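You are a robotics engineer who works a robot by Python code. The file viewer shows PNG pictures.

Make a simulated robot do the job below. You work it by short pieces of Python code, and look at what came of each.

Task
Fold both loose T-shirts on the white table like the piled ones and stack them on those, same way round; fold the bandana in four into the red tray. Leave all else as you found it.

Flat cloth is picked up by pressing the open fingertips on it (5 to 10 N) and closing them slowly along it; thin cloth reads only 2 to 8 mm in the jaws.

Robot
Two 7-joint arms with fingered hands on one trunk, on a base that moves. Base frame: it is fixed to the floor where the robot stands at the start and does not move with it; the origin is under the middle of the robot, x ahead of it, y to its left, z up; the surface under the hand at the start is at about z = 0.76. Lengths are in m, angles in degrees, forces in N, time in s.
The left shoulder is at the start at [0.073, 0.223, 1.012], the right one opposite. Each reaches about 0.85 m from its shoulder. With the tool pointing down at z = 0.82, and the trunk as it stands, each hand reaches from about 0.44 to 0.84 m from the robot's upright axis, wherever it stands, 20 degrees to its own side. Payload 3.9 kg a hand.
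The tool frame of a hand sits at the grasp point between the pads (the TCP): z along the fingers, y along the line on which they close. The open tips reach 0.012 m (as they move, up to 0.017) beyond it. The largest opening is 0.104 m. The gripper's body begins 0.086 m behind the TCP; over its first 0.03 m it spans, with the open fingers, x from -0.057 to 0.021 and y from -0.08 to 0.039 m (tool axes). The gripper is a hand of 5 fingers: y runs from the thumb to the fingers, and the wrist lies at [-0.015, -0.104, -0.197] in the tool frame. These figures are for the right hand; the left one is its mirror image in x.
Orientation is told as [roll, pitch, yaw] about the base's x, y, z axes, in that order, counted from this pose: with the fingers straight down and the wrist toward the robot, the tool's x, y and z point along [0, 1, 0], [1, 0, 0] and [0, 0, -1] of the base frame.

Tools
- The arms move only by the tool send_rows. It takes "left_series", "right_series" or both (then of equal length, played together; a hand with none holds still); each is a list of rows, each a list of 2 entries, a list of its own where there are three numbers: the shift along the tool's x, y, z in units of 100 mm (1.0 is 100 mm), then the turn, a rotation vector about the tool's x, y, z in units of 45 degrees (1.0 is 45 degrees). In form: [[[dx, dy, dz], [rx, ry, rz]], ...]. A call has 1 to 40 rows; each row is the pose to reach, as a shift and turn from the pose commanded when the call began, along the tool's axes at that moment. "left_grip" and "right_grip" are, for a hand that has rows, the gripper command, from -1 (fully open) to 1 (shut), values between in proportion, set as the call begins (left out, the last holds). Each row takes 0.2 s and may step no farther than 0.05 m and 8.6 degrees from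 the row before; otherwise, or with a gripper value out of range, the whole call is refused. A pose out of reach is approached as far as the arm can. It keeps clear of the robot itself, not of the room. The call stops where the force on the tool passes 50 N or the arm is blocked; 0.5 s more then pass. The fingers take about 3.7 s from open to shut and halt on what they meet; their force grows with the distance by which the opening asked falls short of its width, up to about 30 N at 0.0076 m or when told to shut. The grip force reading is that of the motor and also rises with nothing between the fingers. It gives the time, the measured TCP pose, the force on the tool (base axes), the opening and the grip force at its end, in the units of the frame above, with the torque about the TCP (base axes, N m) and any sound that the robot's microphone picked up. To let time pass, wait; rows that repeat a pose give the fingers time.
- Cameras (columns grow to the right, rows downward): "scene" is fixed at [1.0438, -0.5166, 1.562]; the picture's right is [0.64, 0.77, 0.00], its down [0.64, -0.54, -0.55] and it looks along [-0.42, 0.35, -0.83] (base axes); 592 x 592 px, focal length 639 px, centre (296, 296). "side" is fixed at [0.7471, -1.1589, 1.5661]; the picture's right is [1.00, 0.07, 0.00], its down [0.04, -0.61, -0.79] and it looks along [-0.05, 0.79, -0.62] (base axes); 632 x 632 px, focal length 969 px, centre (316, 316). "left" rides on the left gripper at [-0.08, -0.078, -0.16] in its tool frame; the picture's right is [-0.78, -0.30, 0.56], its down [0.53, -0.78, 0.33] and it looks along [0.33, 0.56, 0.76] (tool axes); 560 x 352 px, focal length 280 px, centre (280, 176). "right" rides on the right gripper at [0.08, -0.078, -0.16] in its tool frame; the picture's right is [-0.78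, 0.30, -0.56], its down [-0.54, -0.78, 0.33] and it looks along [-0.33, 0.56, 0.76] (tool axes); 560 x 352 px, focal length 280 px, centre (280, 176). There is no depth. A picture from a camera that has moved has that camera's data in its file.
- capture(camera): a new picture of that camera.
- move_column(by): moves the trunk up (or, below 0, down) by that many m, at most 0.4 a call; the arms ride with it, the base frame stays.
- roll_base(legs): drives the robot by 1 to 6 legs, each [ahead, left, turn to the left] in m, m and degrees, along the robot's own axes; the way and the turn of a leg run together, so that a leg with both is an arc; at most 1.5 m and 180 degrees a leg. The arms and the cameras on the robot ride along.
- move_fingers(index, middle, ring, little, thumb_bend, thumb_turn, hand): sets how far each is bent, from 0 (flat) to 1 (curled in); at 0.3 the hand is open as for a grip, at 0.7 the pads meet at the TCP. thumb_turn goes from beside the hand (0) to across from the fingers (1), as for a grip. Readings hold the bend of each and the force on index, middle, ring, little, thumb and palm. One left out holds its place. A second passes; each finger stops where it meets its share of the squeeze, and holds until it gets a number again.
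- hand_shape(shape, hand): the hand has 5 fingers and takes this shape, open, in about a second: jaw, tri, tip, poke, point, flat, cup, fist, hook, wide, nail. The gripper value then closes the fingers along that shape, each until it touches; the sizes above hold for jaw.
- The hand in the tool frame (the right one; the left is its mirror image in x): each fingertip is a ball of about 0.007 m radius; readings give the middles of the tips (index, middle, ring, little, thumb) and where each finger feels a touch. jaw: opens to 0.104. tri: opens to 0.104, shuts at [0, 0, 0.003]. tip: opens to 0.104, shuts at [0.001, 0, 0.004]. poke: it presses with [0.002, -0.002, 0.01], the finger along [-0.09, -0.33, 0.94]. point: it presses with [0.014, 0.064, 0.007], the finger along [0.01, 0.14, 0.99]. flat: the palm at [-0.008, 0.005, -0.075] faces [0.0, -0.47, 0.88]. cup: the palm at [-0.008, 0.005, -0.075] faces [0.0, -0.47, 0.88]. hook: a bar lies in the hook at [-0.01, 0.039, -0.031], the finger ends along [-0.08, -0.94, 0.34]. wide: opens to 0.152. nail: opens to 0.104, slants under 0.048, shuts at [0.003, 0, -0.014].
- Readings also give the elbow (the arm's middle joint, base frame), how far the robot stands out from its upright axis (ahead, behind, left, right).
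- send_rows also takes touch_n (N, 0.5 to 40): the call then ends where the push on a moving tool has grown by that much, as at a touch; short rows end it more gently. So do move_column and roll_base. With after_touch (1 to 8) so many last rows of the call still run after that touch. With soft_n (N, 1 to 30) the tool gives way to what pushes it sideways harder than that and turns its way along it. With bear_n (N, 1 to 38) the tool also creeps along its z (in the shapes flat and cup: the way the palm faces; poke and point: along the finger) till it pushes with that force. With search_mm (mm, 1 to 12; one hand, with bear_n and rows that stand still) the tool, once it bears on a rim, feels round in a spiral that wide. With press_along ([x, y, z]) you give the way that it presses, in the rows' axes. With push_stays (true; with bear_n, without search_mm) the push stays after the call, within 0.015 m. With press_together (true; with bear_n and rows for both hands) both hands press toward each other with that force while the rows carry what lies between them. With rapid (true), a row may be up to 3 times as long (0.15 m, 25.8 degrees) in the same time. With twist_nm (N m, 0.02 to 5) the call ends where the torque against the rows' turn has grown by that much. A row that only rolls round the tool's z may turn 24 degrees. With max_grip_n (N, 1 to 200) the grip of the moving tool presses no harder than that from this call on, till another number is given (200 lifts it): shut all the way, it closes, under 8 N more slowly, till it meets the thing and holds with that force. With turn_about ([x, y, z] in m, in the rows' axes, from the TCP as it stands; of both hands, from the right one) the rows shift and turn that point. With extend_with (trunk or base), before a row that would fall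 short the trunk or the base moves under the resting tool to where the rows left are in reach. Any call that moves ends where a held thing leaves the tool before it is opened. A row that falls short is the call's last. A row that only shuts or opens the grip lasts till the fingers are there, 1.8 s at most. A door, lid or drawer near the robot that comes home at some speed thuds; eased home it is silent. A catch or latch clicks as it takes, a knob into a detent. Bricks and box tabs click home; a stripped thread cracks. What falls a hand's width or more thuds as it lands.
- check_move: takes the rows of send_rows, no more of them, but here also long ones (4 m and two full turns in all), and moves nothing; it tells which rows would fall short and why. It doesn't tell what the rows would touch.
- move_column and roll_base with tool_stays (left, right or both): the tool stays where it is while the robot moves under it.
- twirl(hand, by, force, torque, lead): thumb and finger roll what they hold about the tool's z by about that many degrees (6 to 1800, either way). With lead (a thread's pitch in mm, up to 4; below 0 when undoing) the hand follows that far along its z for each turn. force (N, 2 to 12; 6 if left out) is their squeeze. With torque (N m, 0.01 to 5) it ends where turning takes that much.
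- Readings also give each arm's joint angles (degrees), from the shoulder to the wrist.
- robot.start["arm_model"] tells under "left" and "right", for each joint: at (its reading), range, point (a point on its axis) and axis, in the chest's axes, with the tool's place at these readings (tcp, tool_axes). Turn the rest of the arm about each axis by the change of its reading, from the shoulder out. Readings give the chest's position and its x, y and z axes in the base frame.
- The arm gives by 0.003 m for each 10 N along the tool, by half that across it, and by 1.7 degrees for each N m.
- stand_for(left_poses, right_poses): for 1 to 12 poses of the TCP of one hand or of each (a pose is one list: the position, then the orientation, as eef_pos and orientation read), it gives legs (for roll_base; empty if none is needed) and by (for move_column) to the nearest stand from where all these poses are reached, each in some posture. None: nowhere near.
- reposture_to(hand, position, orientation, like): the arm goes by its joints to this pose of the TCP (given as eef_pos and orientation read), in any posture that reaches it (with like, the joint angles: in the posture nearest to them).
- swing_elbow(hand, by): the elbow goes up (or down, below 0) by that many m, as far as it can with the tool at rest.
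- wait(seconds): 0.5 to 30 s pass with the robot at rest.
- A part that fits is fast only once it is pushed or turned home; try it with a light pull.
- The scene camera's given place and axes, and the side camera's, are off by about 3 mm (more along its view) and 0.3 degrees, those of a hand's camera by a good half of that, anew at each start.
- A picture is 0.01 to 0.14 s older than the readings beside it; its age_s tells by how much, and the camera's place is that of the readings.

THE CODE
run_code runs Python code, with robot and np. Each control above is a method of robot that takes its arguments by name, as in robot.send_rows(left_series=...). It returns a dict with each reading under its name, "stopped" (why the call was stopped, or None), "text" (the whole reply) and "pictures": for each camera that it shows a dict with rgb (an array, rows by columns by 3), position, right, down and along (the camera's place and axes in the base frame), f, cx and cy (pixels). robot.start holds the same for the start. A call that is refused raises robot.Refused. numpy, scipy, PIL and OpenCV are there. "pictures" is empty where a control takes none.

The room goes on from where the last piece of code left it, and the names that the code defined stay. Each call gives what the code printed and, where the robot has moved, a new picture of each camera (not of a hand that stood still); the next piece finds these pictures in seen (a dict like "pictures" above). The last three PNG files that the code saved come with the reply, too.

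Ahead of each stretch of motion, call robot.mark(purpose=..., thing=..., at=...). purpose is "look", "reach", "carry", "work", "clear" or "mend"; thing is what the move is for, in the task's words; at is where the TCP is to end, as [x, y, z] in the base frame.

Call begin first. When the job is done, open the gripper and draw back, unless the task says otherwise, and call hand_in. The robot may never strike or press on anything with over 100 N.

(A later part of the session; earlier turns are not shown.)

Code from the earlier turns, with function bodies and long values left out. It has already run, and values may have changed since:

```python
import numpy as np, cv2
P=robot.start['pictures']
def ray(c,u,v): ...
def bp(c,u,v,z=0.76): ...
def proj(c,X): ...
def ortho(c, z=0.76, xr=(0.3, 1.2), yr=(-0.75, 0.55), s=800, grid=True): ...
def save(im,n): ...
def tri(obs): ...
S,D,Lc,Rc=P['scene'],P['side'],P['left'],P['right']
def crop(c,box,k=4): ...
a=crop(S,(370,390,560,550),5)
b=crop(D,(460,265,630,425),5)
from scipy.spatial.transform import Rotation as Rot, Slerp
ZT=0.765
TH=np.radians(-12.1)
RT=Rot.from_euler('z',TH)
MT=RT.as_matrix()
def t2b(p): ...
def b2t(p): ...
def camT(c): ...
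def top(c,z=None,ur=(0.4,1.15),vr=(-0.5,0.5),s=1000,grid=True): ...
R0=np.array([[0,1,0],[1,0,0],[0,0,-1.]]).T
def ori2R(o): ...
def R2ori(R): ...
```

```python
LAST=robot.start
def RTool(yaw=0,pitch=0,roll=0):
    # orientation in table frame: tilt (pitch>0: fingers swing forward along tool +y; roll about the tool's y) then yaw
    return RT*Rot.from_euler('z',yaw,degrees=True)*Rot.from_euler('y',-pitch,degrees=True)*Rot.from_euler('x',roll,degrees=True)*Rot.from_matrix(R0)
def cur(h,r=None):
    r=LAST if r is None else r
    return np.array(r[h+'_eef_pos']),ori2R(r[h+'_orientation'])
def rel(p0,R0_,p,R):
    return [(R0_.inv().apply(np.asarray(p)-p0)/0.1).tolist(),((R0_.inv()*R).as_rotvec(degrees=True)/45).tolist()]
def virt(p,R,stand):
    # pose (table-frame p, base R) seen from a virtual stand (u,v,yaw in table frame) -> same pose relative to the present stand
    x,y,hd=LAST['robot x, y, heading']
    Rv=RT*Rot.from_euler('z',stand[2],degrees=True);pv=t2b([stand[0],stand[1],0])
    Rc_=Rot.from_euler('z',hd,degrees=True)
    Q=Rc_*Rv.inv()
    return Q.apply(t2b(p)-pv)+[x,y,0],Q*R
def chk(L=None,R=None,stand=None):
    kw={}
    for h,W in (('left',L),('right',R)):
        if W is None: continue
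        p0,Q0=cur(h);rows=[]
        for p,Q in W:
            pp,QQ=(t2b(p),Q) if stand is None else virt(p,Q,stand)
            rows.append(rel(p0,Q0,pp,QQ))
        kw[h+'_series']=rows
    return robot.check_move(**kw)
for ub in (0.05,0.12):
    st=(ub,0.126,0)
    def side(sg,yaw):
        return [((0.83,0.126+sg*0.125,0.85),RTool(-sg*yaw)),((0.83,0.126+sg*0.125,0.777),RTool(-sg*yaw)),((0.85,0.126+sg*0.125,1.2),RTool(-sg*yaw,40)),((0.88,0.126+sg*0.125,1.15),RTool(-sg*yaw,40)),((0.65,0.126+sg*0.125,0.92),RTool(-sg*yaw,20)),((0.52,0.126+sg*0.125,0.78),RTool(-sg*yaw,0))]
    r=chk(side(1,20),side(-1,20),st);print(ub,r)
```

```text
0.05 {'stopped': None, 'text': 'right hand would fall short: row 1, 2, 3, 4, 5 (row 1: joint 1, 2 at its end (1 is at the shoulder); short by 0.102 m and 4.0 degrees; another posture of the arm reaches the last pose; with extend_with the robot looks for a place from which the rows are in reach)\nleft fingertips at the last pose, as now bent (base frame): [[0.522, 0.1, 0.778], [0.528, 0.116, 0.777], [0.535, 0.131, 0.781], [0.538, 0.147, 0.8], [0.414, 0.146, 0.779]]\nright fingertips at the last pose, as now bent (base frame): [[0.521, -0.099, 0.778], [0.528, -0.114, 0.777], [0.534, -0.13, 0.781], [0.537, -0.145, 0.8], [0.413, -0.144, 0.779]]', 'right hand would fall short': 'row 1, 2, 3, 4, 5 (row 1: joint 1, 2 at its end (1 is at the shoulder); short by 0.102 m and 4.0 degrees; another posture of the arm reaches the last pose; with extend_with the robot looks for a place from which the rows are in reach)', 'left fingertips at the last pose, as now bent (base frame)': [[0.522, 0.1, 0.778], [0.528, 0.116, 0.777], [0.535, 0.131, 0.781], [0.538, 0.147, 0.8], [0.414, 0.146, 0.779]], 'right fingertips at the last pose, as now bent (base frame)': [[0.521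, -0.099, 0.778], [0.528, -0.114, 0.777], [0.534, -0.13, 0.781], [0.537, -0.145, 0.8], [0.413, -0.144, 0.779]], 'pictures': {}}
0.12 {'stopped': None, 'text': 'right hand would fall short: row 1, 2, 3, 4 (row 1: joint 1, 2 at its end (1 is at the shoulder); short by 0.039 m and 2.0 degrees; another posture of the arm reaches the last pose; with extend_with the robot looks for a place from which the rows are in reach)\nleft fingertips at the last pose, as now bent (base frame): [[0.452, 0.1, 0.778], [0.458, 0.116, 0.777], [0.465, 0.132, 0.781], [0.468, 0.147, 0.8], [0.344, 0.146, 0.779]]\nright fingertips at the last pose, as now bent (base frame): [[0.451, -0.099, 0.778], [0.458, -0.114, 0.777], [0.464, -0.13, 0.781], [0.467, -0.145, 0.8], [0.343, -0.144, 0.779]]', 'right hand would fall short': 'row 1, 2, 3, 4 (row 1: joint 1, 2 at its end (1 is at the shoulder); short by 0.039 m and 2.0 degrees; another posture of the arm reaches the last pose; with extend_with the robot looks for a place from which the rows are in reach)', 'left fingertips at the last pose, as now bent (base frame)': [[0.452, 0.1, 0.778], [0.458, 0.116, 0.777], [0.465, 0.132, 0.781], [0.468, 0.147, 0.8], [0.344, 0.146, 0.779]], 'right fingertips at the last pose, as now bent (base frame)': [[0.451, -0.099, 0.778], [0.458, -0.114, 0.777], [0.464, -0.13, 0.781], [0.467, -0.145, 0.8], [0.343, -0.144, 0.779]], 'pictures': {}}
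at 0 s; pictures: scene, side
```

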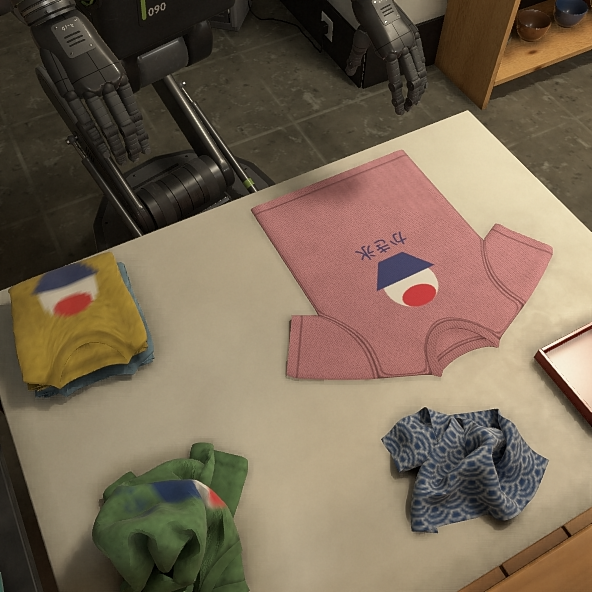

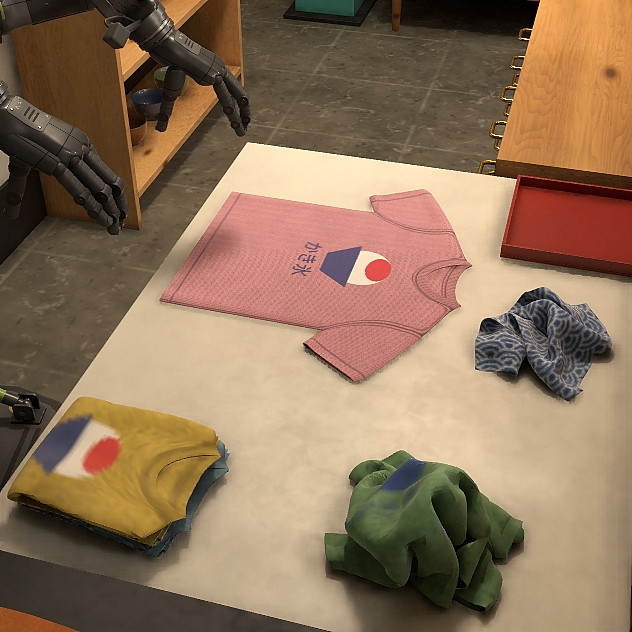

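```python
from scipy.optimize import least_squares
AM=robot.start['arm_model']
def rodr(a,t):
    K=np.array([[0,-a[2],a[1]],[a[2],0,-a[0]],[-a[1],a[0],0]]);return np.eye(3)+np.sin(t)*K+(1-np.cos(t))*K@K
AMn={h:dict(at=np.array(m['at']),rg=np.array(m['range']),pt=np.array(m['point']),ax=np.array(m['axis'])/np.linalg.norm(m['axis'],axis=1)[:,None],tcp=np.array(m['tcp']),ta=np.array(m['tool_axes']).T) for h,m in AM.items()}
def chest(r=None):
    r=LAST if r is None else r
    return np.array(r['chest position']),np.array(r['chest axes']).T
def fk(h,q,ch):
    m=AMn[h];Rm=np.eye(3);t=np.zeros(3);pts=[]
    for i in range(7):
        pts.append(Rm@m['pt'][i]+t)
        Ri=rodr(m['ax'][i],np.radians(q[i]-m['at'][i]));ti=m['pt'][i]-Ri@m['pt'][i]
        t=Rm@ti+t;Rm=Rm@Ri
    cp,cR=ch
    return cp+cR@(Rm@m['tcp']+t),cR@Rm@m['ta'],cp+np.array(pts)@cR.T
def ik(h,p,R,ch,q0,w=0.002):
    m=AMn[h];Rm=R.as_matrix();mid=m['rg'].mean(1);half=(m['rg'][:,1]-m['rg'][:,0])/2
    def f(q):
        pp,RR,_=fk(h,q,ch)
        return np.r_[(pp-p)*10,Rot.from_matrix(RR@Rm.T).as_rotvec()*2,w*(q-q0)/57*5,0.03*((q-mid)/half)**5]
    s=least_squares(f,np.clip(q0,m['rg'][:,0]+1.1,m['rg'][:,1]-1.1),bounds=(m['rg'][:,0]+1,m['rg'][:,1]-1))
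    pp,RR,pts=fk(h,s.x,ch)
    return s.x,np.linalg.norm(pp-p),np.degrees(Rot.from_matrix(RR@Rm.T).magnitude()),pts
for h in ('left','right'): print(fk(h,LAST[h+'_joint angles'],chest())[0],LAST[h+'_eef_pos'])
def vchest(stand,dz=0):
    cp,cR=chest(robot.start);Rv=RT*Rot.from_euler('z',stand[2],degrees=True)
    return t2b([stand[0],stand[1],dz])+Rv.apply(cp),Rv.as_matrix()@cR
QN=np.array([90,45,-65,100,65,-80,70.])
def sim(h,W,stand,dz=0,q=None):
    q=QN if q is None else q
    for p,R in W:
        q,e,a,pts=ik(h,t2b(p),R,vchest(stand,dz),q)
        print(h,np.round(p,2),np.round(q).astype(int),'err %.3f %.1f'%(e,a),'elbow',np.round(b2t(pts[3]),2))
    return q
for ub in (0.08,0.14):
    print(ub)
    sim('left',side(1,20),(ub,0.126,0))
    # side folds, hands one behind the other
    for yaw in (60,90):
        sim('left',[((0.86,0.275,0.777),RTool(-yaw)),((0.86,0.14,0.777),RTool(-yaw)),((0.86,-0.02,0.777),RTool(-yaw))],(ub,0.126,0))
        sim('right',[((0.6,0.35,0.777),RTool(yaw)),((0.6,0.2,0.9),RTool(yaw)),((0.6,0.06,0.777),RTool(yaw))],(ub,0.126,0))
```

```text
[0.4931531  0.12007269 0.9055315 ] [0.4943, 0.1191, 0.9043]
[ 0.415142  -0.283216   1.0070561] [0.4165, -0.2839, 1.0053]
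0.08
left [0.83 0.25 0.85] [ 98  18 -70  50  68 -65  11] err 0.000 0.0 elbow [0.47 0.43 0.99]
left [0.83 0.25 0.78] [ 92  18 -71  50  65 -58  11] err 0.000 0.0 elbow [0.47 0.43 0.96]
left [0.85 0.25 1.2 ] [117  22 -58  55  62 -53  14] err 0.000 0.0 elbow [0.45 0.45 1.1 ]
left [0.88 0.25 1.15] [112  21 -58  53  61 -47  12] err 0.000 0.0 elbow [0.46 0.45 1.07]
left [0.65 0.25 0.92] [ 93  49 -67 120  49 -69  51] err 0.000 0.0 elbow [0.38 0.59 0.98]
left [0.52 0.25 0.78] [ 87  52 -81 135  48 -77  64] err 0.000 0.0 elbow [0.36 0.6  0.96]
left [0.86 0.28 0.78] [ 97   5 -51   8  84 -65 -65] err 0.018 5.4 elbow [0.48 0.36 0.99]
left [0.86 0.14 0.78] [ 97  -7 -56   8  83 -58 -55] err 0.023 6.6 elbow [0.48 0.29 0.99]
left [ 0.86 -0.02  0.78] [ 96 -19 -67   7  87 -45 -42] err 0.048 12.4 elbow [0.45 0.22 0.98]
right [0.6  0.35 0.78] [ 93  -7 -84  70  67 -58  20] err 0.000 0.0 elbow [ 0.47 -0.04  0.96]
right [0.6 0.2 0.9] [104  18 -76  93  82 -69  17] err 0.000 0.0 elbow [ 0.47 -0.18  1.02]
right [0.6  0.06 0.78] [ 89  41 -79 105  78 -58   3] err 0.000 0.0 elbow [ 0.41 -0.3   0.95]
left [0.86 0.28 0.78] [ 97   5 -55   7  91 -76 -92] err 0.042 13.1 elbow [0.48 0.36 0.99]
left [0.86 0.14 0.78] [ 97  -6 -55   7  90 -68 -83] err 0.046 14.0 elbow [0.48 0.3  0.99]
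left [ 0.86 -0.02  0.78] [ 96 -18 -58   7  90 -55 -74] err 0.068 19.1 elbow [0.46 0.23 0.99]
right [0.6  0.35 0.78] [ 91 -11 -78  55  90 -62 -29] err 0.000 0.0 elbow [ 0.47 -0.02  0.95]
right [0.6 0.2 0.9] [101  14 -72  80 101 -73 -25] err 0.000 0.0 elbow [ 0.48 -0.16  1.01]
right [0.6  0.06 0.78] [ 86  36 -73  92 100 -68 -40] err 0.000 0.0 elbow [ 0.42 -0.27  0.94]
0.14
left [0.83 0.25 0.85] [ 97  29 -73  74  66 -68  25] err 0.000 0.0 elbow [0.51 0.49 0.99]
left [0.83 0.25 0.78] [ 90  29 -75  74  61 -61  26] err 0.000 0.0 elbow [0.5  0.49 0.95]
left [0.85 0.25 1.2 ] [116  30 -59  75  59 -59  26] err 0.000 0.0 elbow [0.49 0.5  1.09]
left [0.88 0.25 1.15] [111  30 -60  74  56 -53  26] err 0.000 0.0 elbow [0.5  0.5  1.06]
left [0.65 0.25 0.92] [ 97  54 -70 132  49 -72  60] err 0.000 0.0 elbow [0.42 0.6  1.  ]
left [0.52 0.25 0.78] [ 86  53 -80 143  49 -82  69] err 0.009 2.5 elbow [0.42 0.6  0.95]
left [0.86 0.28 0.78] [ 89  17 -56  38  85 -71 -49] err 0.000 0.0 elbow [0.52 0.43 0.95]
left [0.86 0.14 0.78] [ 93   2 -63  30  85 -64 -40] err 0.000 0.0 elbow [0.54 0.35 0.96]
left [ 0.86 -0.02  0.78] [ 97 -21 -74   8  94 -52 -39] err 0.018 5.0 elbow [0.51 0.22 0.99]
right [0.6  0.35 0.78] [ 93  -5 -86  84  60 -62  33] err 0.000 0.0 elbow [ 0.53 -0.05  0.96]
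right [0.6 0.2 0.9] [105  20 -77 106  79 -70  28] err 0.000 0.0 elbow [ 0.53 -0.19  1.03]
right [0.6  0.06 0.78] [ 89  46 -81 119  73 -58  14] err 0.000 0.0 elbow [ 0.45 -0.32  0.96]
left [0.86 0.28 0.78] [ 97   6 -52   8  89 -85 -91] err 0.014 4.6 elbow [0.54 0.37 0.99]
left [0.86 0.14 0.78] [ 97  -6 -55   8  91 -76 -82] err 0.018 5.7 elbow [0.54 0.3  0.99]
left [ 0.86 -0.02  0.78] [ 97 -19 -63   8  95 -62 -72] err 0.039 11.6 elbow [0.52 0.23 0.99]
right [0.6  0.35 0.78] [ 90  -6 -80  73  83 -61 -15] err 0.000 0.0 elbow [ 0.53 -0.04  0.94]
right [0.6 0.2 0.9] [100  18 -72  95  98 -72 -13] err 0.000 0.0 elbow [ 0.53 -0.18  1.  ]
right [0.6  0.06 0.78] [ 85  42 -74 107  96 -65 -30] err 0.000 0.0 elbow [ 0.46 -0.3   0.94]
at 0 s; pictures: none, as the robot has not moved
```

```python
X,e=tri([(S,484,108),(D,139,229)]);print('shelf foot',b2t(X),e)
print('shelf far foot',b2t(bp(D,246,105,0)), 'back foot',b2t(bp(S,437,72,0)),b2t(bp(D,47,216,0)))
print('leg L foot',b2t(bp(Lc,383,288,0)), 'leg R', b2t(bp(Rc,172,322,0)))
for z in (0.2,0.3): print(z,[np.round(bp(S,u,v,z),2).tolist() for u,v in [(275,184),(255,164),(195,150),(130,165),(95,215),(95,245)]],[np.round(bp(D,u,v,z),2).tolist() for u,v in [(60,402),(30,390),(0,385)]])
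save(np.vstack([cv2.resize(Lc['rgb'],None,fx=2,fy=2,interpolation=cv2.INTER_CUBIC),cv2.resize(Rc['rgb'],None,fx=2,fy=2,interpolation=cv2.INTER_CUBIC)]),'hands.png')
```

```text
shelf foot [-0.16966304  1.16096365  0.0306841 ] [[-0.1, -0.9], [0.7, 0.8]]
shelf far foot [-0.16364269  2.07591499  0.        ] back foot [-0.44145501  1.15409018  0.        ] [-0.49314421  1.19710223  0.        ]
leg L foot [0.47473239 0.40279283 0.        ] leg R [ 0.47863823 -0.43050116  0.        ]
0.2 [[0.02, 0.27, 0.2], [-0.09, 0.27, 0.2], [-0.25, 0.17, 0.2], [-0.32, -0.01, 0.2], [-0.22, -0.19, 0.2], [-0.12, -0.25, 0.2]] [[0.12, 0.26, 0.2], [0.05, 0.29, 0.2], [-0.02, 0.31, 0.2]]
0.3 [[0.09, 0.21, 0.3], [-0.0, 0.21, 0.3], [-0.15, 0.12, 0.3], [-0.22, -0.05, 0.3], [-0.12, -0.22, 0.3], [-0.04, -0.27, 0.3]] [[0.17, 0.16, 0.3], [0.1, 0.19, 0.3], [0.04, 0.2, 0.3]]
at 0 s; pictures: hands.png
```

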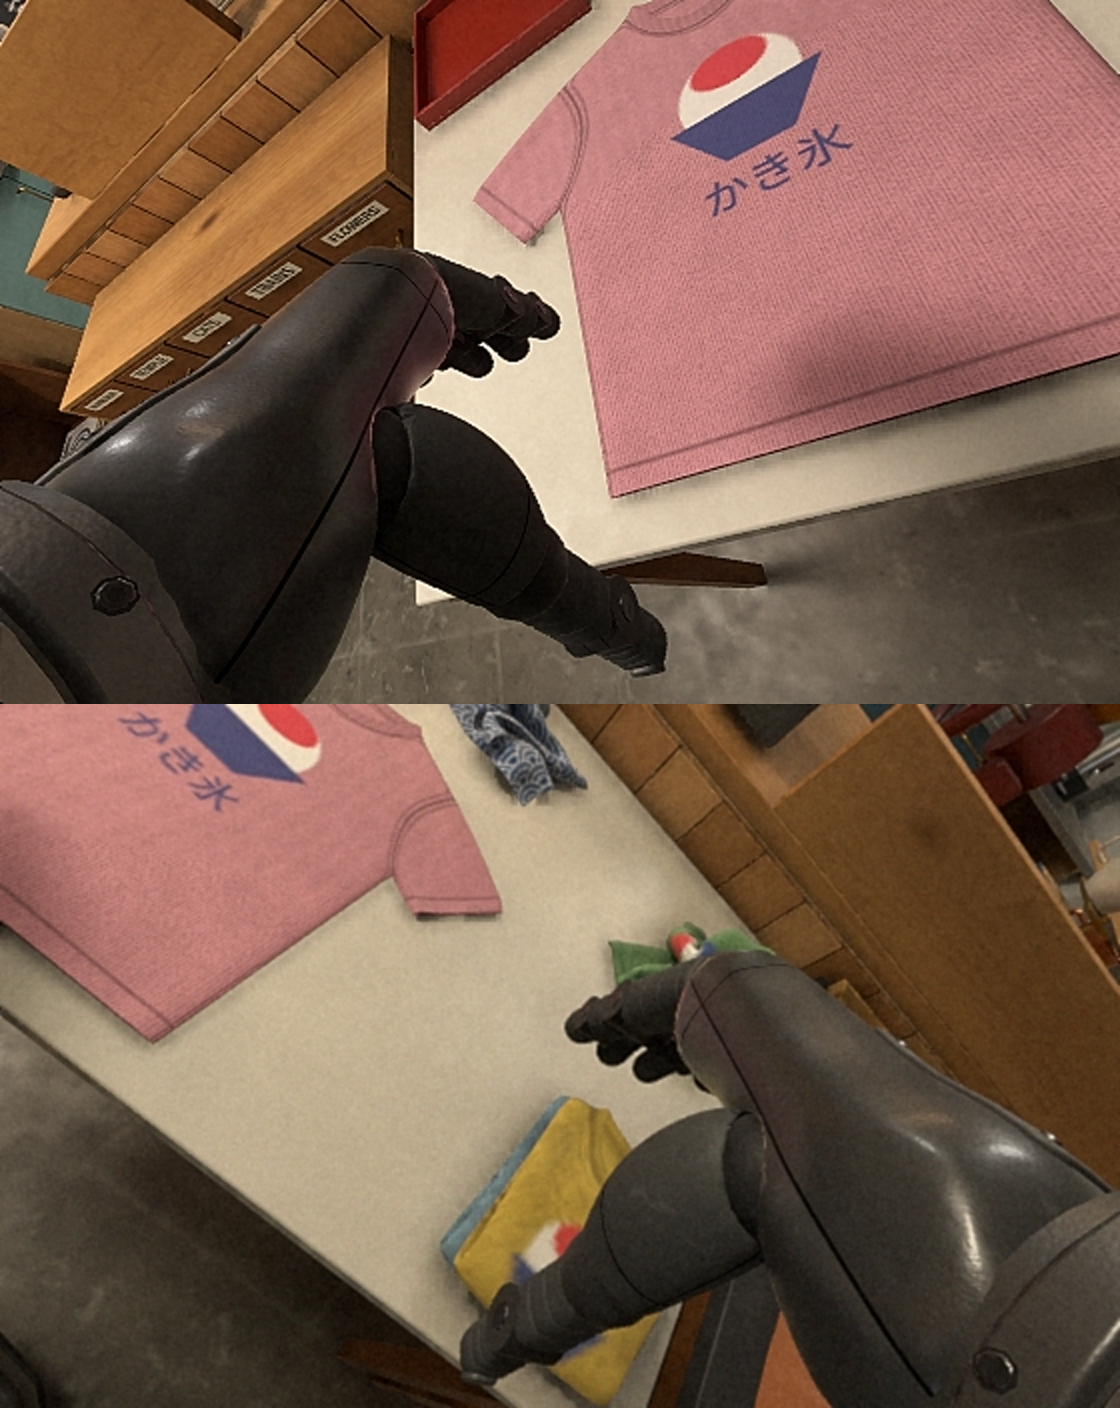

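```python
from scipy.interpolate import PchipInterpolator, CubicSpline
def upd(r):
    global LAST
    if 'left_eef_pos' in r or 'right_eef_pos' in r:
        d=dict(LAST);d.update(r);LAST=d
    return r
def show(r=None,hs=('left','right')):
    r=LAST if r is None else r
    print('t',r.get('clock'),'stopped',r.get('stopped'),'base',np.round(b2t(r['robot x, y, heading'][:2]+[0])[:2],3),round(r['robot x, y, heading'][2]+12.1,1),'chest z',r['chest position'][2])
    for h in hs:
        p,Q=cur(h,r)
        print(' ',h,np.round(b2t(p),4),'ori',np.round(R2ori(RT.inv()*Q),1),'F',np.round(b2t(r[h+'_wrist_force']),1),'w',r[h+'_grip_width'],'gf',r[h+'_gripper_force'],'ff',r[h+'_finger forces'],'q',np.round(r[h+'_joint angles']).astype(int))
    for l in r['text'].split('\n'):
        if not l.startswith(('left_','right_','clock','trunk travel','robot x','stands out','chest')): print('  >',l)
def G(w): return float(np.clip(1-2*w/0.104,-1,1))
def dense(h,W,n=200,smooth=True):
    p0,Q0=cur(h);p0=b2t(p0)
    ps=np.array([p0]+[np.array(w[0],float) for w in W]);Qs=Rot.concatenate([Q0]+[w[1] for w in W])
    return ps,Qs
def mkrows(Ws,step=0.03,astep=7,n=None,smooth=True,ease=True,hold=0):
    # Ws: {hand:[(p_table,R),...]}; waypoints of both hands are met at the same times
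    D_={h:dense(h,W) for h,W in Ws.items()}
    seg=np.max([np.maximum(np.linalg.norm(np.diff(ps,axis=0),axis=1)/step,np.degrees((Qs[:-1].inv()*Qs[1:]).magnitude())/astep) for ps,Qs in D_.values()],0)
    seg=np.maximum(seg,1e-3);T=np.r_[0,np.cumsum(seg)]
    N=n or max(1,int(np.ceil(T[-1]+(1.5 if ease and T[-1]>2 else 0))))
    while True:
        wts=np.ones(N)
        if ease and N>3: wts[0]=wts[-1]=0.45; wts[1]=wts[-2]=0.85
        ts=np.cumsum(wts)/wts.sum()*T[-1];ts[-1]=T[-1]
        out={};ok=True;paths={}
        for h,(ps,Qs) in D_.items():
            pp=PchipInterpolator(T,ps)(ts) if smooth and len(T)>2 else np.stack([np.interp(ts,T,ps[:,i]) for i in range(3)],1)
            QQ=Slerp(T,Qs)(ts);p0,Q0=cur(h)
            Fz=np.array(LAST[h+'_wrist_force'])
            if np.linalg.norm(Fz)>3: p0=p0-Fz*0.00025
            allp=np.vstack([b2t(p0),pp]);allQ=Rot.concatenate([Q0,QQ])
            if np.linalg.norm(np.diff(allp,axis=0),axis=1).max()>0.048 or np.degrees((allQ[:-1].inv()*allQ[1:]).magnitude()).max()>8.3: ok=False
            rows=[rel(p0,Q0,t2b(pp[i]),QQ[i]) for i in range(N)]
            out[h+'_series']=rows+[rows[-1]]*hold;paths[h]=(pp,QQ)
        if ok: return out,paths
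        N+=1
def go(L=None,R=None,lg=None,rg=None,step=0.03,astep=7,n=None,smooth=True,ease=True,hold=0,dry=False,quiet=False,**kw):
    Ws={h:W for h,W in (('left',L),('right',R)) if W is not None}
    rows,paths=mkrows(Ws,step,astep,n,smooth,ease,hold)
    N=len(next(iter(rows.values())))
    c=robot.check_move(**{k:v[:40] for k,v in rows.items()})
    bad=[l for l in c['text'].split('\n') if 'fingertips' not in l]
    if dry or any('short' in l and 'would fall' in l for l in bad) or N>40:
        print('rows',N,bad)
        if dry: return paths
        if not kw.pop('force',False): raise RuntimeError('not sent')
    kw.pop('force',None)
    if lg is not None: kw['left_grip']=lg
    if rg is not None: kw['right_grip']=rg
    r=upd(robot.send_rows(**rows,**kw))
    if not quiet or r['stopped']: show(hs=list(Ws))
    return r
def still(hs,n,lg=None,rg=None,**kw):
    for h in hs: kw[h+'_series']=[[[0,0,0],[0,0,0]]]*n
    if lg is not None: kw['left_grip']=lg
    if rg is not None: kw['right_grip']=rg
    r=upd(robot.send_rows(**kw));show(hs=hs);return r
def drive(u,v,yaw=0,**kw):
    x,y,hd=LAST['robot x, y, heading'];d=t2b([u,v,0])-[x,y,0];th=np.radians(yaw-12.1-hd)
    k=1 if abs(th)<1e-6 else (th/2)/np.sin(th/2)
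    b=Rot.from_euler('z',-np.radians(hd)-th/2).apply(d)*k
    r=upd(robot.roll_base(legs=[[float(b[0]),float(b[1]),float(np.degrees(th))]],**kw));show();return r
def mark(purpose,thing,p): robot.mark(purpose=purpose,thing=thing,at=[float(a) for a in t2b(p)])
def repost(h,p,Q,q0=None):
    q,e,a,_=ik(h,t2b(p),Q,chest(),QN if q0 is None else np.array(q0,float));print('ik',np.round(q),e,a)
    r=upd(robot.reposture_to(hand=h,position=t2b(p).tolist(),orientation=R2ori(Q).tolist(),like=q.tolist()));show();return r
mark('reach','pink T-shirt',(0.812,0.001,0.777))
drive(0.13,0.10,0)
repost('right',(0.72,-0.02,0.90),RTool(0))
```

```text
t 2.1 stopped None base [0.131 0.098] 0.1 chest z 1.0198
  left [0.6231 0.2194 0.9046] ori [0.1 0.1 0.2] F [-0.1  0.3  0.2] w 0.1037 gf 0.0 ff [0.0, 0.0, 0.0, 0.0, 0.0, 0.0] q [103  40 -72 122  63 -98  76]
  right [ 0.5463 -0.1838  1.0054] ori [0.  0.1 0.2] F [0.2 0.  0.2] w 0.1037 gf 0.0 ff [0.0, 0.1, 0.0, 0.1, 0.0, 0.1] q [ 15 121  26 128 103 -65  51]
ik [110.  36. -85. 101.  64. -83.  66.] 2.714971132435551e-06 0.002151832984198458
t 6.4 stopped None base [0.131 0.098] 0.1 chest z 1.0194
  left [0.6236 0.2201 0.9041] ori [0.  0.1 0.2] F [-0.1 -0.   0. ] w 0.1037 gf 0.2 ff [0.1, 0.1, 0.1, 0.0, 0.0, 0.0] q [104  40 -72 122  63 -98  76]
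  right [ 0.7205 -0.0199  0.8992] ori [0.3 0.1 0. ] F [ 0.4 -0.2 -0.3] w 0.1037 gf 0.3 ff [0.0, 0.0, 0.0, 0.0, 0.0, 0.1] q [109  36 -82 102  64 -84  65]
at 6 s; pictures: scene, right, left, side
```

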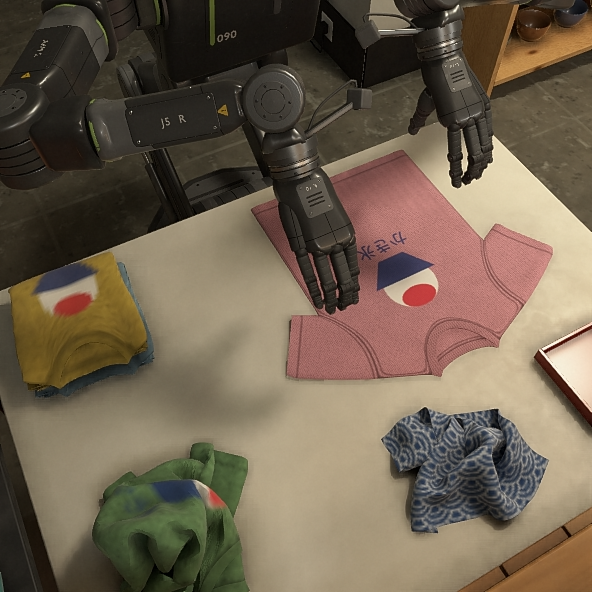

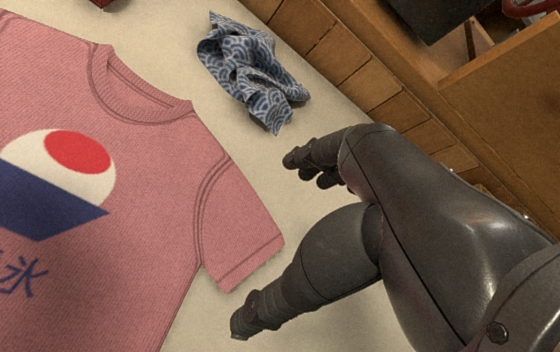

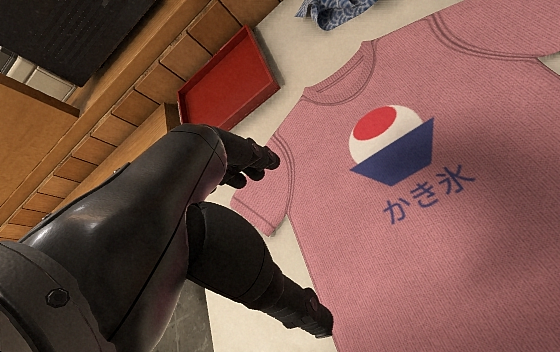

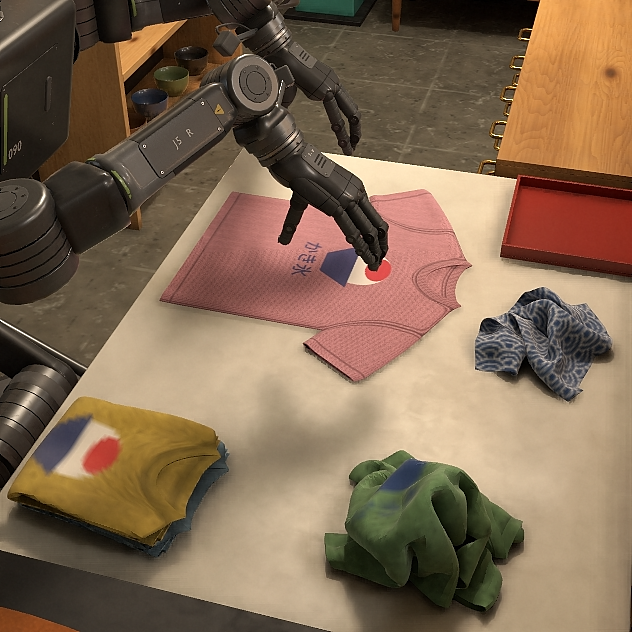

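```python
P1=dict(seen)
ims=[top(P1[k],0.768,(0.6,0.92),(-0.15,0.4),1500) for k in ('left','right')]+[top(P[k],0.768,(0.6,0.92),(-0.15,0.4),1500) for k in ('scene','side')]
save(np.vstack([np.hstack(ims[:2]),np.hstack(ims[2:])]),'cmp.png')
```

```text
at 6 s; pictures: cmp.png
```

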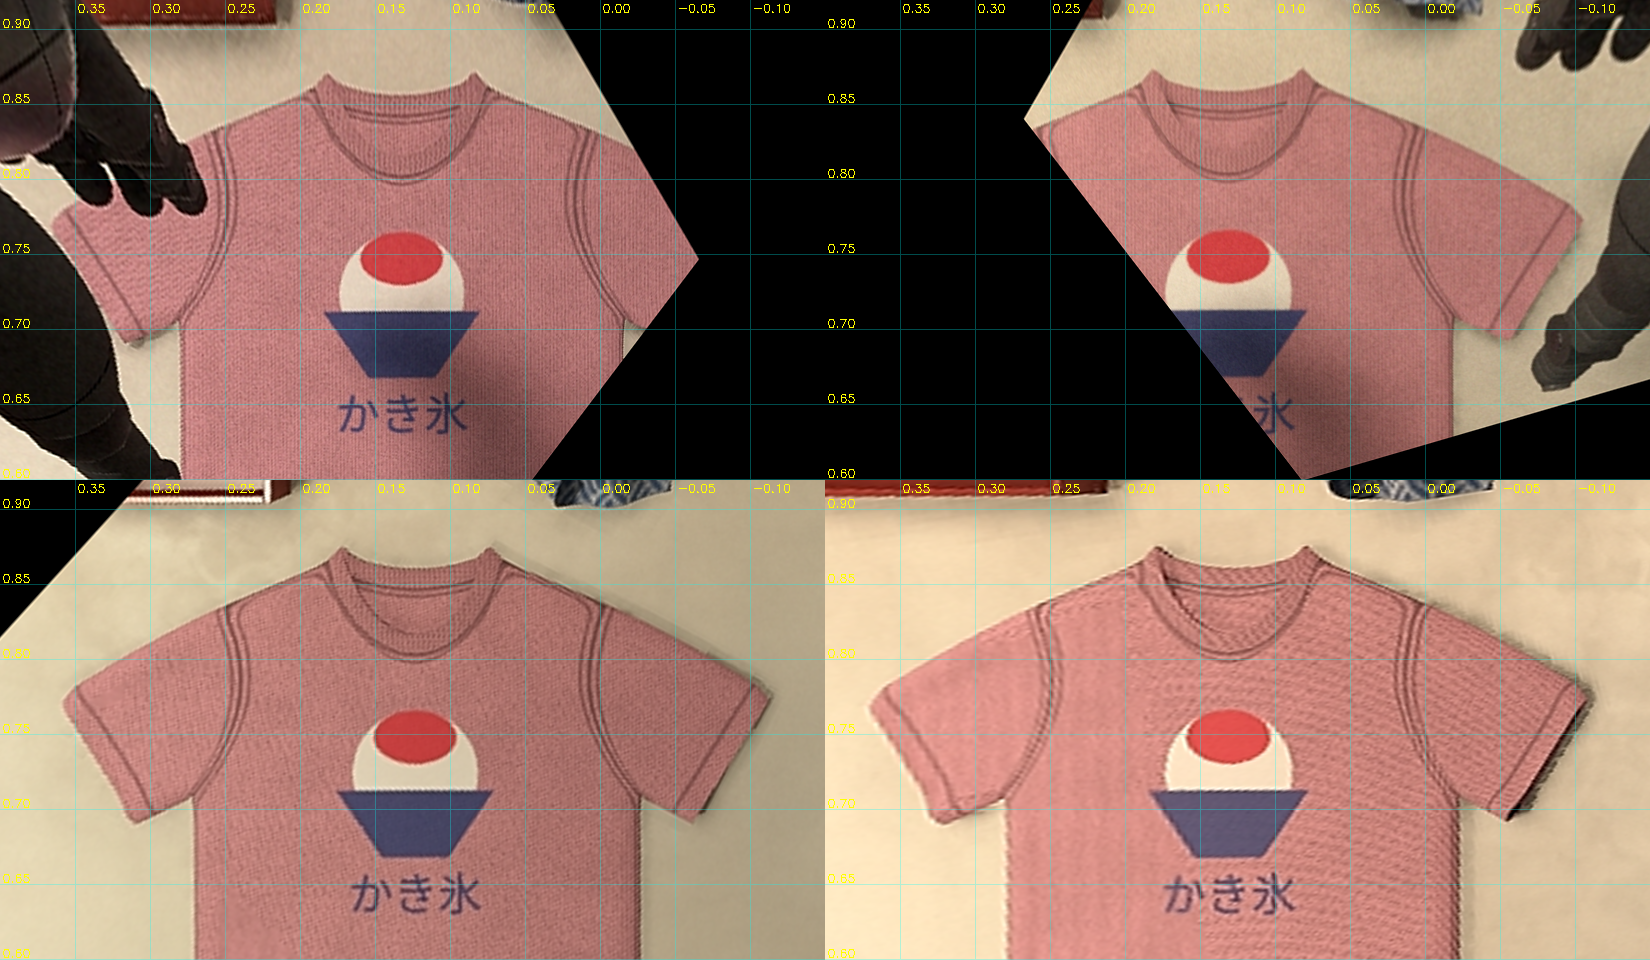

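```python
def camT(c):
    d=dict(c)
    for k in ('position','right','down','along'): d[k]=b2t(c[k])
    if abs(c['f']-638.8)<1: d['position']=d['position']+[-0.001,0.008,0]
    return d
VA=0.1315
mark('reach','pink T-shirt shoulders',(0.797,VA-0.125,0.783))
go(L=[((0.77,VA+0.125,0.84),RTool(0)),((0.797,VA+0.125,0.792),RTool(0))],R=[((0.785,VA-0.13,0.84),RTool(0)),((0.797,VA-0.125,0.792),RTool(0))],lg=G(0.045),rg=G(0.045),step=0.022)
r=still(['left','right'],7,bear_n=7)
print(r['left_fingertips'],r['right_fingertips'])
```

```text
t 10.0 stopped None base [0.131 0.098] 0.1 chest z 1.0187
  left [0.7965 0.2561 0.7938] ori [0.1 0.1 0.2] F [-0.1 -0.   0.2] w 0.0449 gf 0.1 ff [0.0, 0.0, 0.0, 0.0, 0.0, 0.1] q [ 93  34 -78  86  52 -72  54]
  right [0.7964 0.0061 0.7922] ori [-0.4  0.  -0. ] F [ 0.5  0.  -0.1] w 0.0451 gf 0.0 ff [0.1, 0.0, 0.1, 0.0, 0.0, 0.0] q [ 99  26 -88  83  54 -71  62]
  > left joints allow a turn about the tool's z of: [100.0, -100.0]
  > right joints allow a turn about the tool's z of: [90.0, -100.0]
t 11.9 stopped None base [0.131 0.098] 0.1 chest z 1.0188
  left [0.7957 0.2569 0.7739] ori [0.1 0.1 0.2] F [ 0.3 -0.3  0.4] w 0.0452 gf 0.0 ff [0.1, 0.0, 0.0, 0.0, 0.0, 0.0] q [ 91  34 -79  85  50 -71  54]
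  right [0.7966 0.006  0.773 ] ori [-0.4 -0.1  0. ] F [ 0.3 -0.   2.3] w 0.0459 gf 0.0 ff [0.1, 0.1, 0.0, 0.1, 0.0, 0.1] q [ 97  26 -88  82  52 -70  63]
  > left joints allow a turn about the tool's z of: [100.0, -100.0]
  > right joints allow a turn about the tool's z of: [90.0, -100.0]
[[-0.0057, 0.029, 0.0041], [0.0115, 0.0298, 0.0035], [0.0266, 0.0297, 0.0005], [0.0431, 0.0321, -0.0114], [0.0008, -0.03, 0.003]] [[0.006, 0.0302, 0.0037], [-0.0105, 0.0297, 0.0039], [-0.0269, 0.0302, 0.0002], [-0.0445, 0.0324, -0.0121], [0.0001, -0.0306, 0.0037]]
at 12 s; pictures: scene, right, left, side
```

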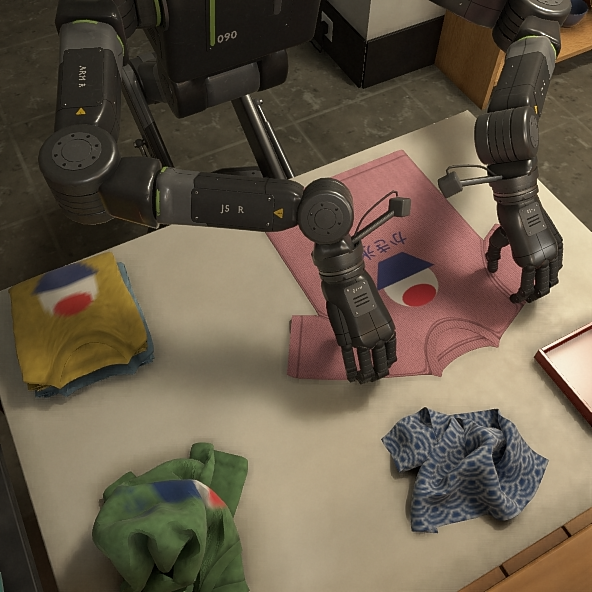

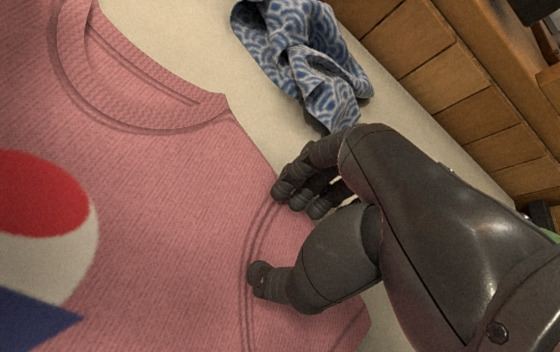

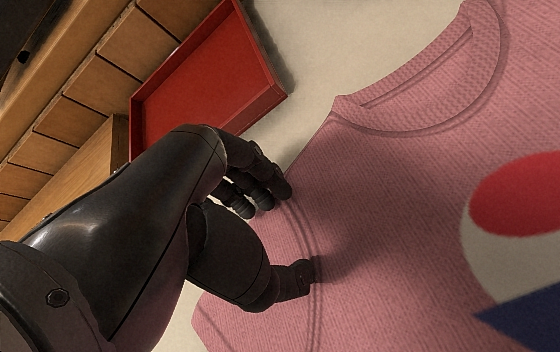

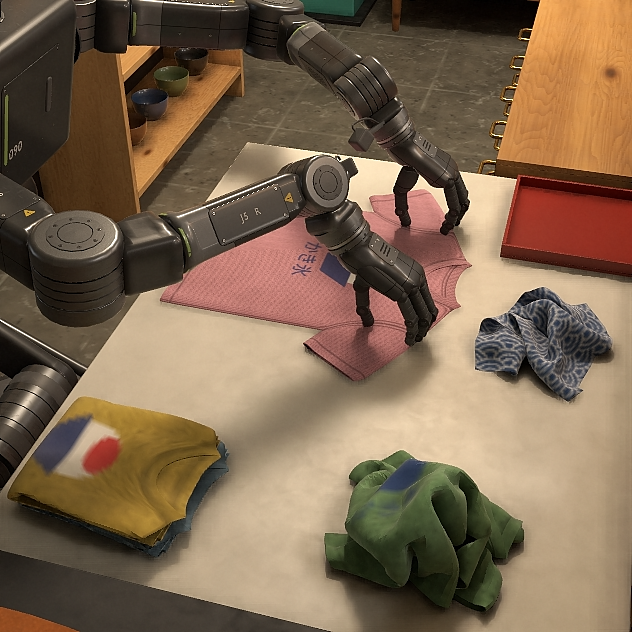

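```python
ZT=0.762
r=still(['left','right'],4,bear_n=7)
mark('work','pinch the pink T-shirt shoulders',(0.797,VA-0.125,0.772))
r=still(['left','right'],9,lg=1,rg=1,bear_n=7)
print(r['left_fingertips'],r['right_fingertips'])
```

```text
t 13.4 stopped None base [0.131 0.098] 0.1 chest z 1.019
  left [0.7963 0.2566 0.7731] ori [-0.1 -0.2  0.2] F [-1.   0.3  9.2] w 0.0428 gf 0.1 ff [0.0, 0.1, 0.1, 0.1, 0.1, 0.0] q [ 91  34 -79  85  50 -70  54]
  right [0.7965 0.0059 0.7731] ori [-0.2  0.   0. ] F [0.2 1.  7.7] w 0.0452 gf 0.0 ff [0.0, 0.1, 0.0, 0.1, 0.0, 0.0] q [ 97  26 -88  82  52 -69  62]
  > left joints allow a turn about the tool's z of: [100.0, -100.0]
  > right joints allow a turn about the tool's z of: [90.0, -100.0]
t 17.3 stopped None base [0.131 0.098] 0.1 chest z 1.0189
  left [0.7962 0.2565 0.7734] ori [0.  0.  0.2] F [-1.3  0.3  6.9] w 0.0 gf 29.9 ff [0.1, 0.0, 0.1, 0.1, 0.1, 0.0] q [ 91  34 -79  85  50 -70  54]
  right [0.7966 0.0057 0.7737] ori [-0.4 -0.2 -0. ] F [-0.5 -1.   7.3] w 0.0 gf 29.9 ff [0.1, 0.0, 0.0, 0.0, 0.0, 0.1] q [ 97  26 -88  82  52 -70  62]
  > left joints allow a turn about the tool's z of: [100.0, -100.0]
  > right joints allow a turn about the tool's z of: [90.0, -100.0]
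[[-0.0077, 0.0042, 0.0048], [0.0068, 0.0041, 0.0036], [0.027, -0.0001, 0.0015], [0.0417, 0.0017, -0.0123], [-0.0011, -0.009, 0.0041]] [[0.007, 0.0032, 0.0037], [-0.0092, 0.005, 0.0049], [-0.0274, -0.0002, -0.0001], [-0.0435, 0.0019, -0.0125], [0.0, -0.0102, 0.0045]]
at 17 s; pictures: scene, right, left, side
```

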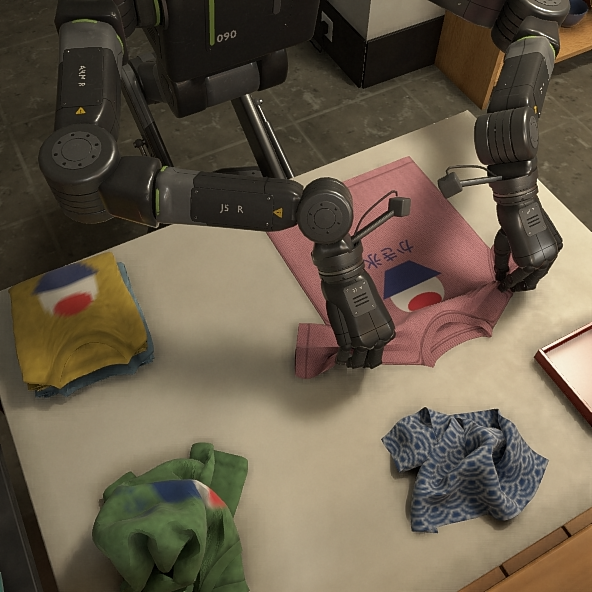

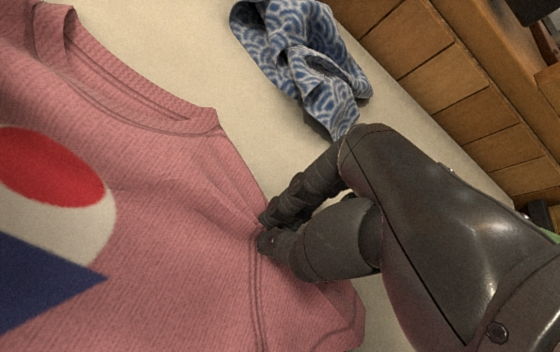

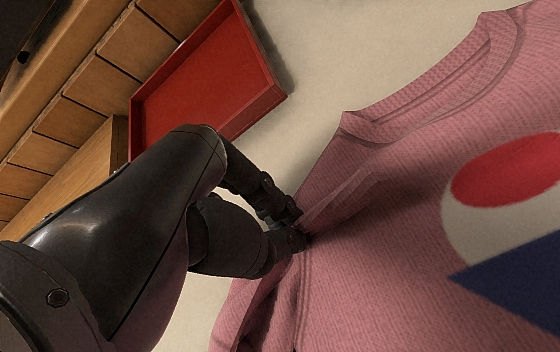

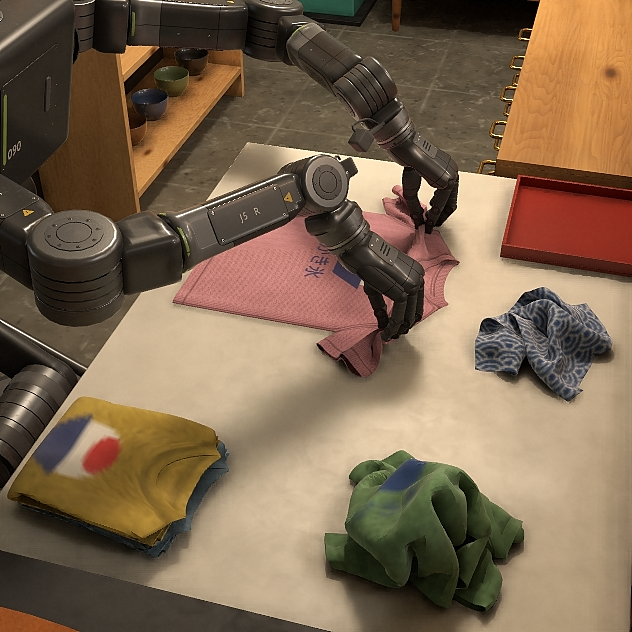

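```python
VB=0.11
mark('work','turn the pink T-shirt over',(0.87,VB-0.125,1.10))
def sym(W,hw=None):
    # W: (u,vc,halfwidth,z,pitch,inward yaw)
    return dict(L=[((u,vc+w,z),RTool(-yw,p)) for u,vc,w,z,p,yw in W],R=[((u,vc-w,z),RTool(yw,p)) for u,vc,w,z,p,yw in W])
go(**sym([(0.79,VA,0.125,0.85,3,0),(0.80,0.125,0.125,1.0,15,0),(0.865,VB,0.125,1.10,25,0)]),step=0.025)
```

```text
t 21.1 stopped None base [0.131 0.098] 0.1 chest z 1.0206
  left [0.8648 0.2347 1.0976] ori [  0.2 -25.   -0.2] F [-0.1 -0.  -0.2] w 0.0 gf 30.2 ff [0.1, 0.0, 0.1, 0.0, 0.1, 0.0] q [116  24 -69  72  49 -74  44]
  right [ 0.8658 -0.0159  1.0973] ori [  0.  -24.9  -0. ] F [ 0.6  0.9 -0.2] w 0.0 gf 29.8 ff [0.0, 0.1, 0.1, 0.1, 0.0, 0.0] q [120  23 -77  70  53 -72  49]
  > left joints allow a turn about the tool's z of: [70.0, -70.0]
  > right joints allow a turn about the tool's z of: [70.0, -70.0]
at 21 s; pictures: scene, right, left, side
```

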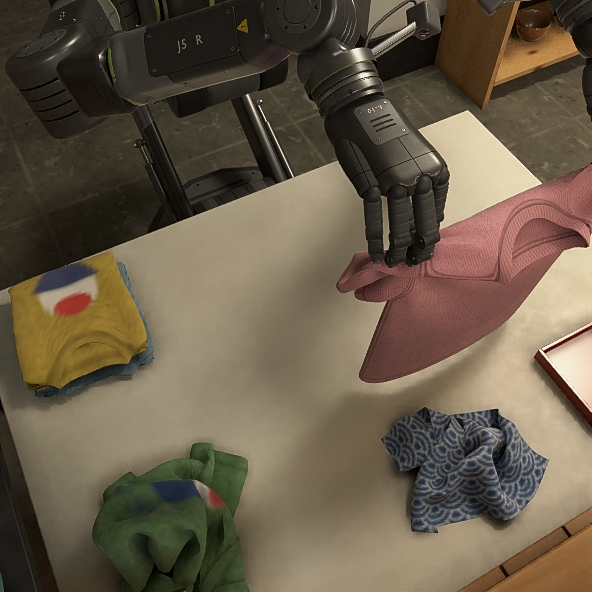

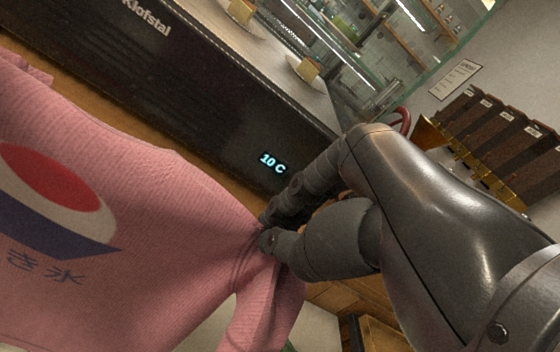

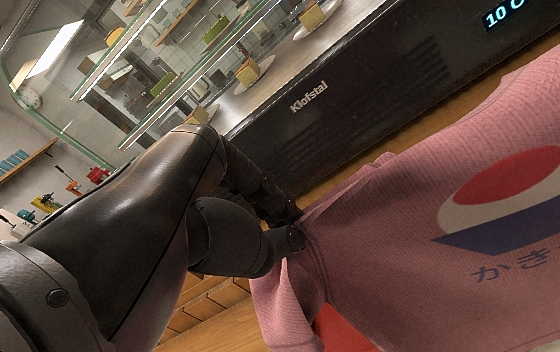

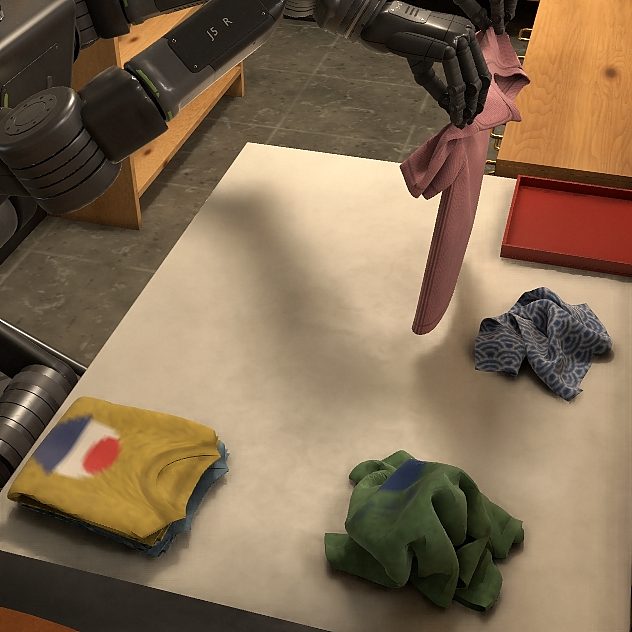

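```python
def T3(**o):
    X,e=tri([(camT(seen[k]),*uv) for k,uv in o.items()]);print(np.round(X,3),e);return X
T3(scene=(360,378),side=(413,330))
T3(scene=(336,287),side=(401,166))
T3(scene=(355,297),side=(416,198))
save(np.hstack([crop(seen['scene'],(320,140,592,400),3),crop(seen['side'],(380,10,560,270),3)]),'z.png')
```

```text
[ 0.832 -0.026  0.797] [[-0.6, -2.0], [1.8, 1.3]]
[ 0.821 -0.075  1.048] [[-3.5, -13.0], [9.4, 8.1]]
[ 0.827 -0.05   1.002] [[-0.7, -2.8], [2.0, 1.8]]
at 21 s; pictures: z.png
```

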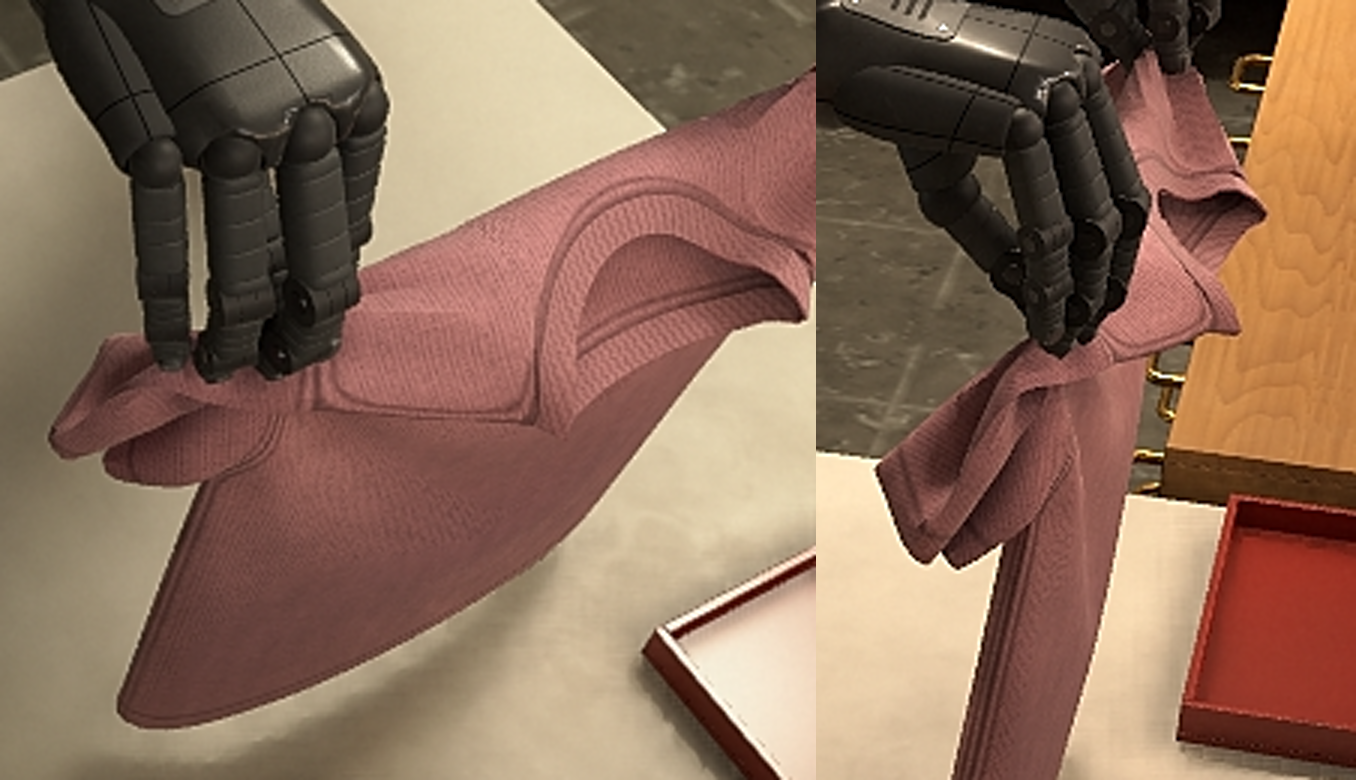

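```python
W=[(0.885,VB,0.125,1.065,25,0),(0.83,VB,0.125,1.03,25,0),(0.73,VB,0.126,0.955,25,0),(0.64,VB,0.127,0.865,25,5),(0.575,VB,0.127,0.805,25,10),(0.555,VB,0.127,0.795,25,12)]
p=go(**sym(W),step=0.02,dry=True)
q=sim('left',sym(W)['L'],(0.131,0.098,0),q=np.array(LAST['left_joint angles']))
```

```text
rows 25 ['left hand would fall short: row 22, 23, 24, 25 (row 22: joint 4 at its end (1 is at the shoulder); short by 0.011 m and 1.0 degrees; the last pose is in reach with the trunk moved by 0.05 m; with extend_with the robot looks for a place from which the rows are in reach)', 'right hand would fall short: row 22, 23, 24, 25 (row 22: joint 4 at its end (1 is at the shoulder); short by 0.003 m and 0.0 degrees; the last pose is in reach with the trunk moved by 0.05 m; with extend_with the robot looks for a place from which the rows are in reach)']
left [0.88 0.24 1.06] [113  24 -71  69  47 -69  45] err 0.000 0.0 elbow [0.5  0.44 1.07]
left [0.83 0.24 1.03] [111  33 -75  89  46 -74  57] err 0.000 0.0 elbow [0.49 0.48 1.06]
left [0.73 0.24 0.96] [110  44 -83 117  40 -80  75] err 0.000 0.0 elbow [0.45 0.53 1.04]
left [0.64 0.24 0.86] [100  52 -90 138  26 -82  86] err 0.000 0.0 elbow [0.42 0.57 1.  ]
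left [0.57 0.24 0.8 ] [ 68  54 -71 143  13 -81  73] err 0.021 2.6 elbow [0.38 0.58 0.9 ]
left [0.56 0.24 0.8 ] [ 43  48 -47 143  13 -79  56] err 0.034 4.1 elbow [0.33 0.56 0.82]
at 23 s; pictures: scene, side
```

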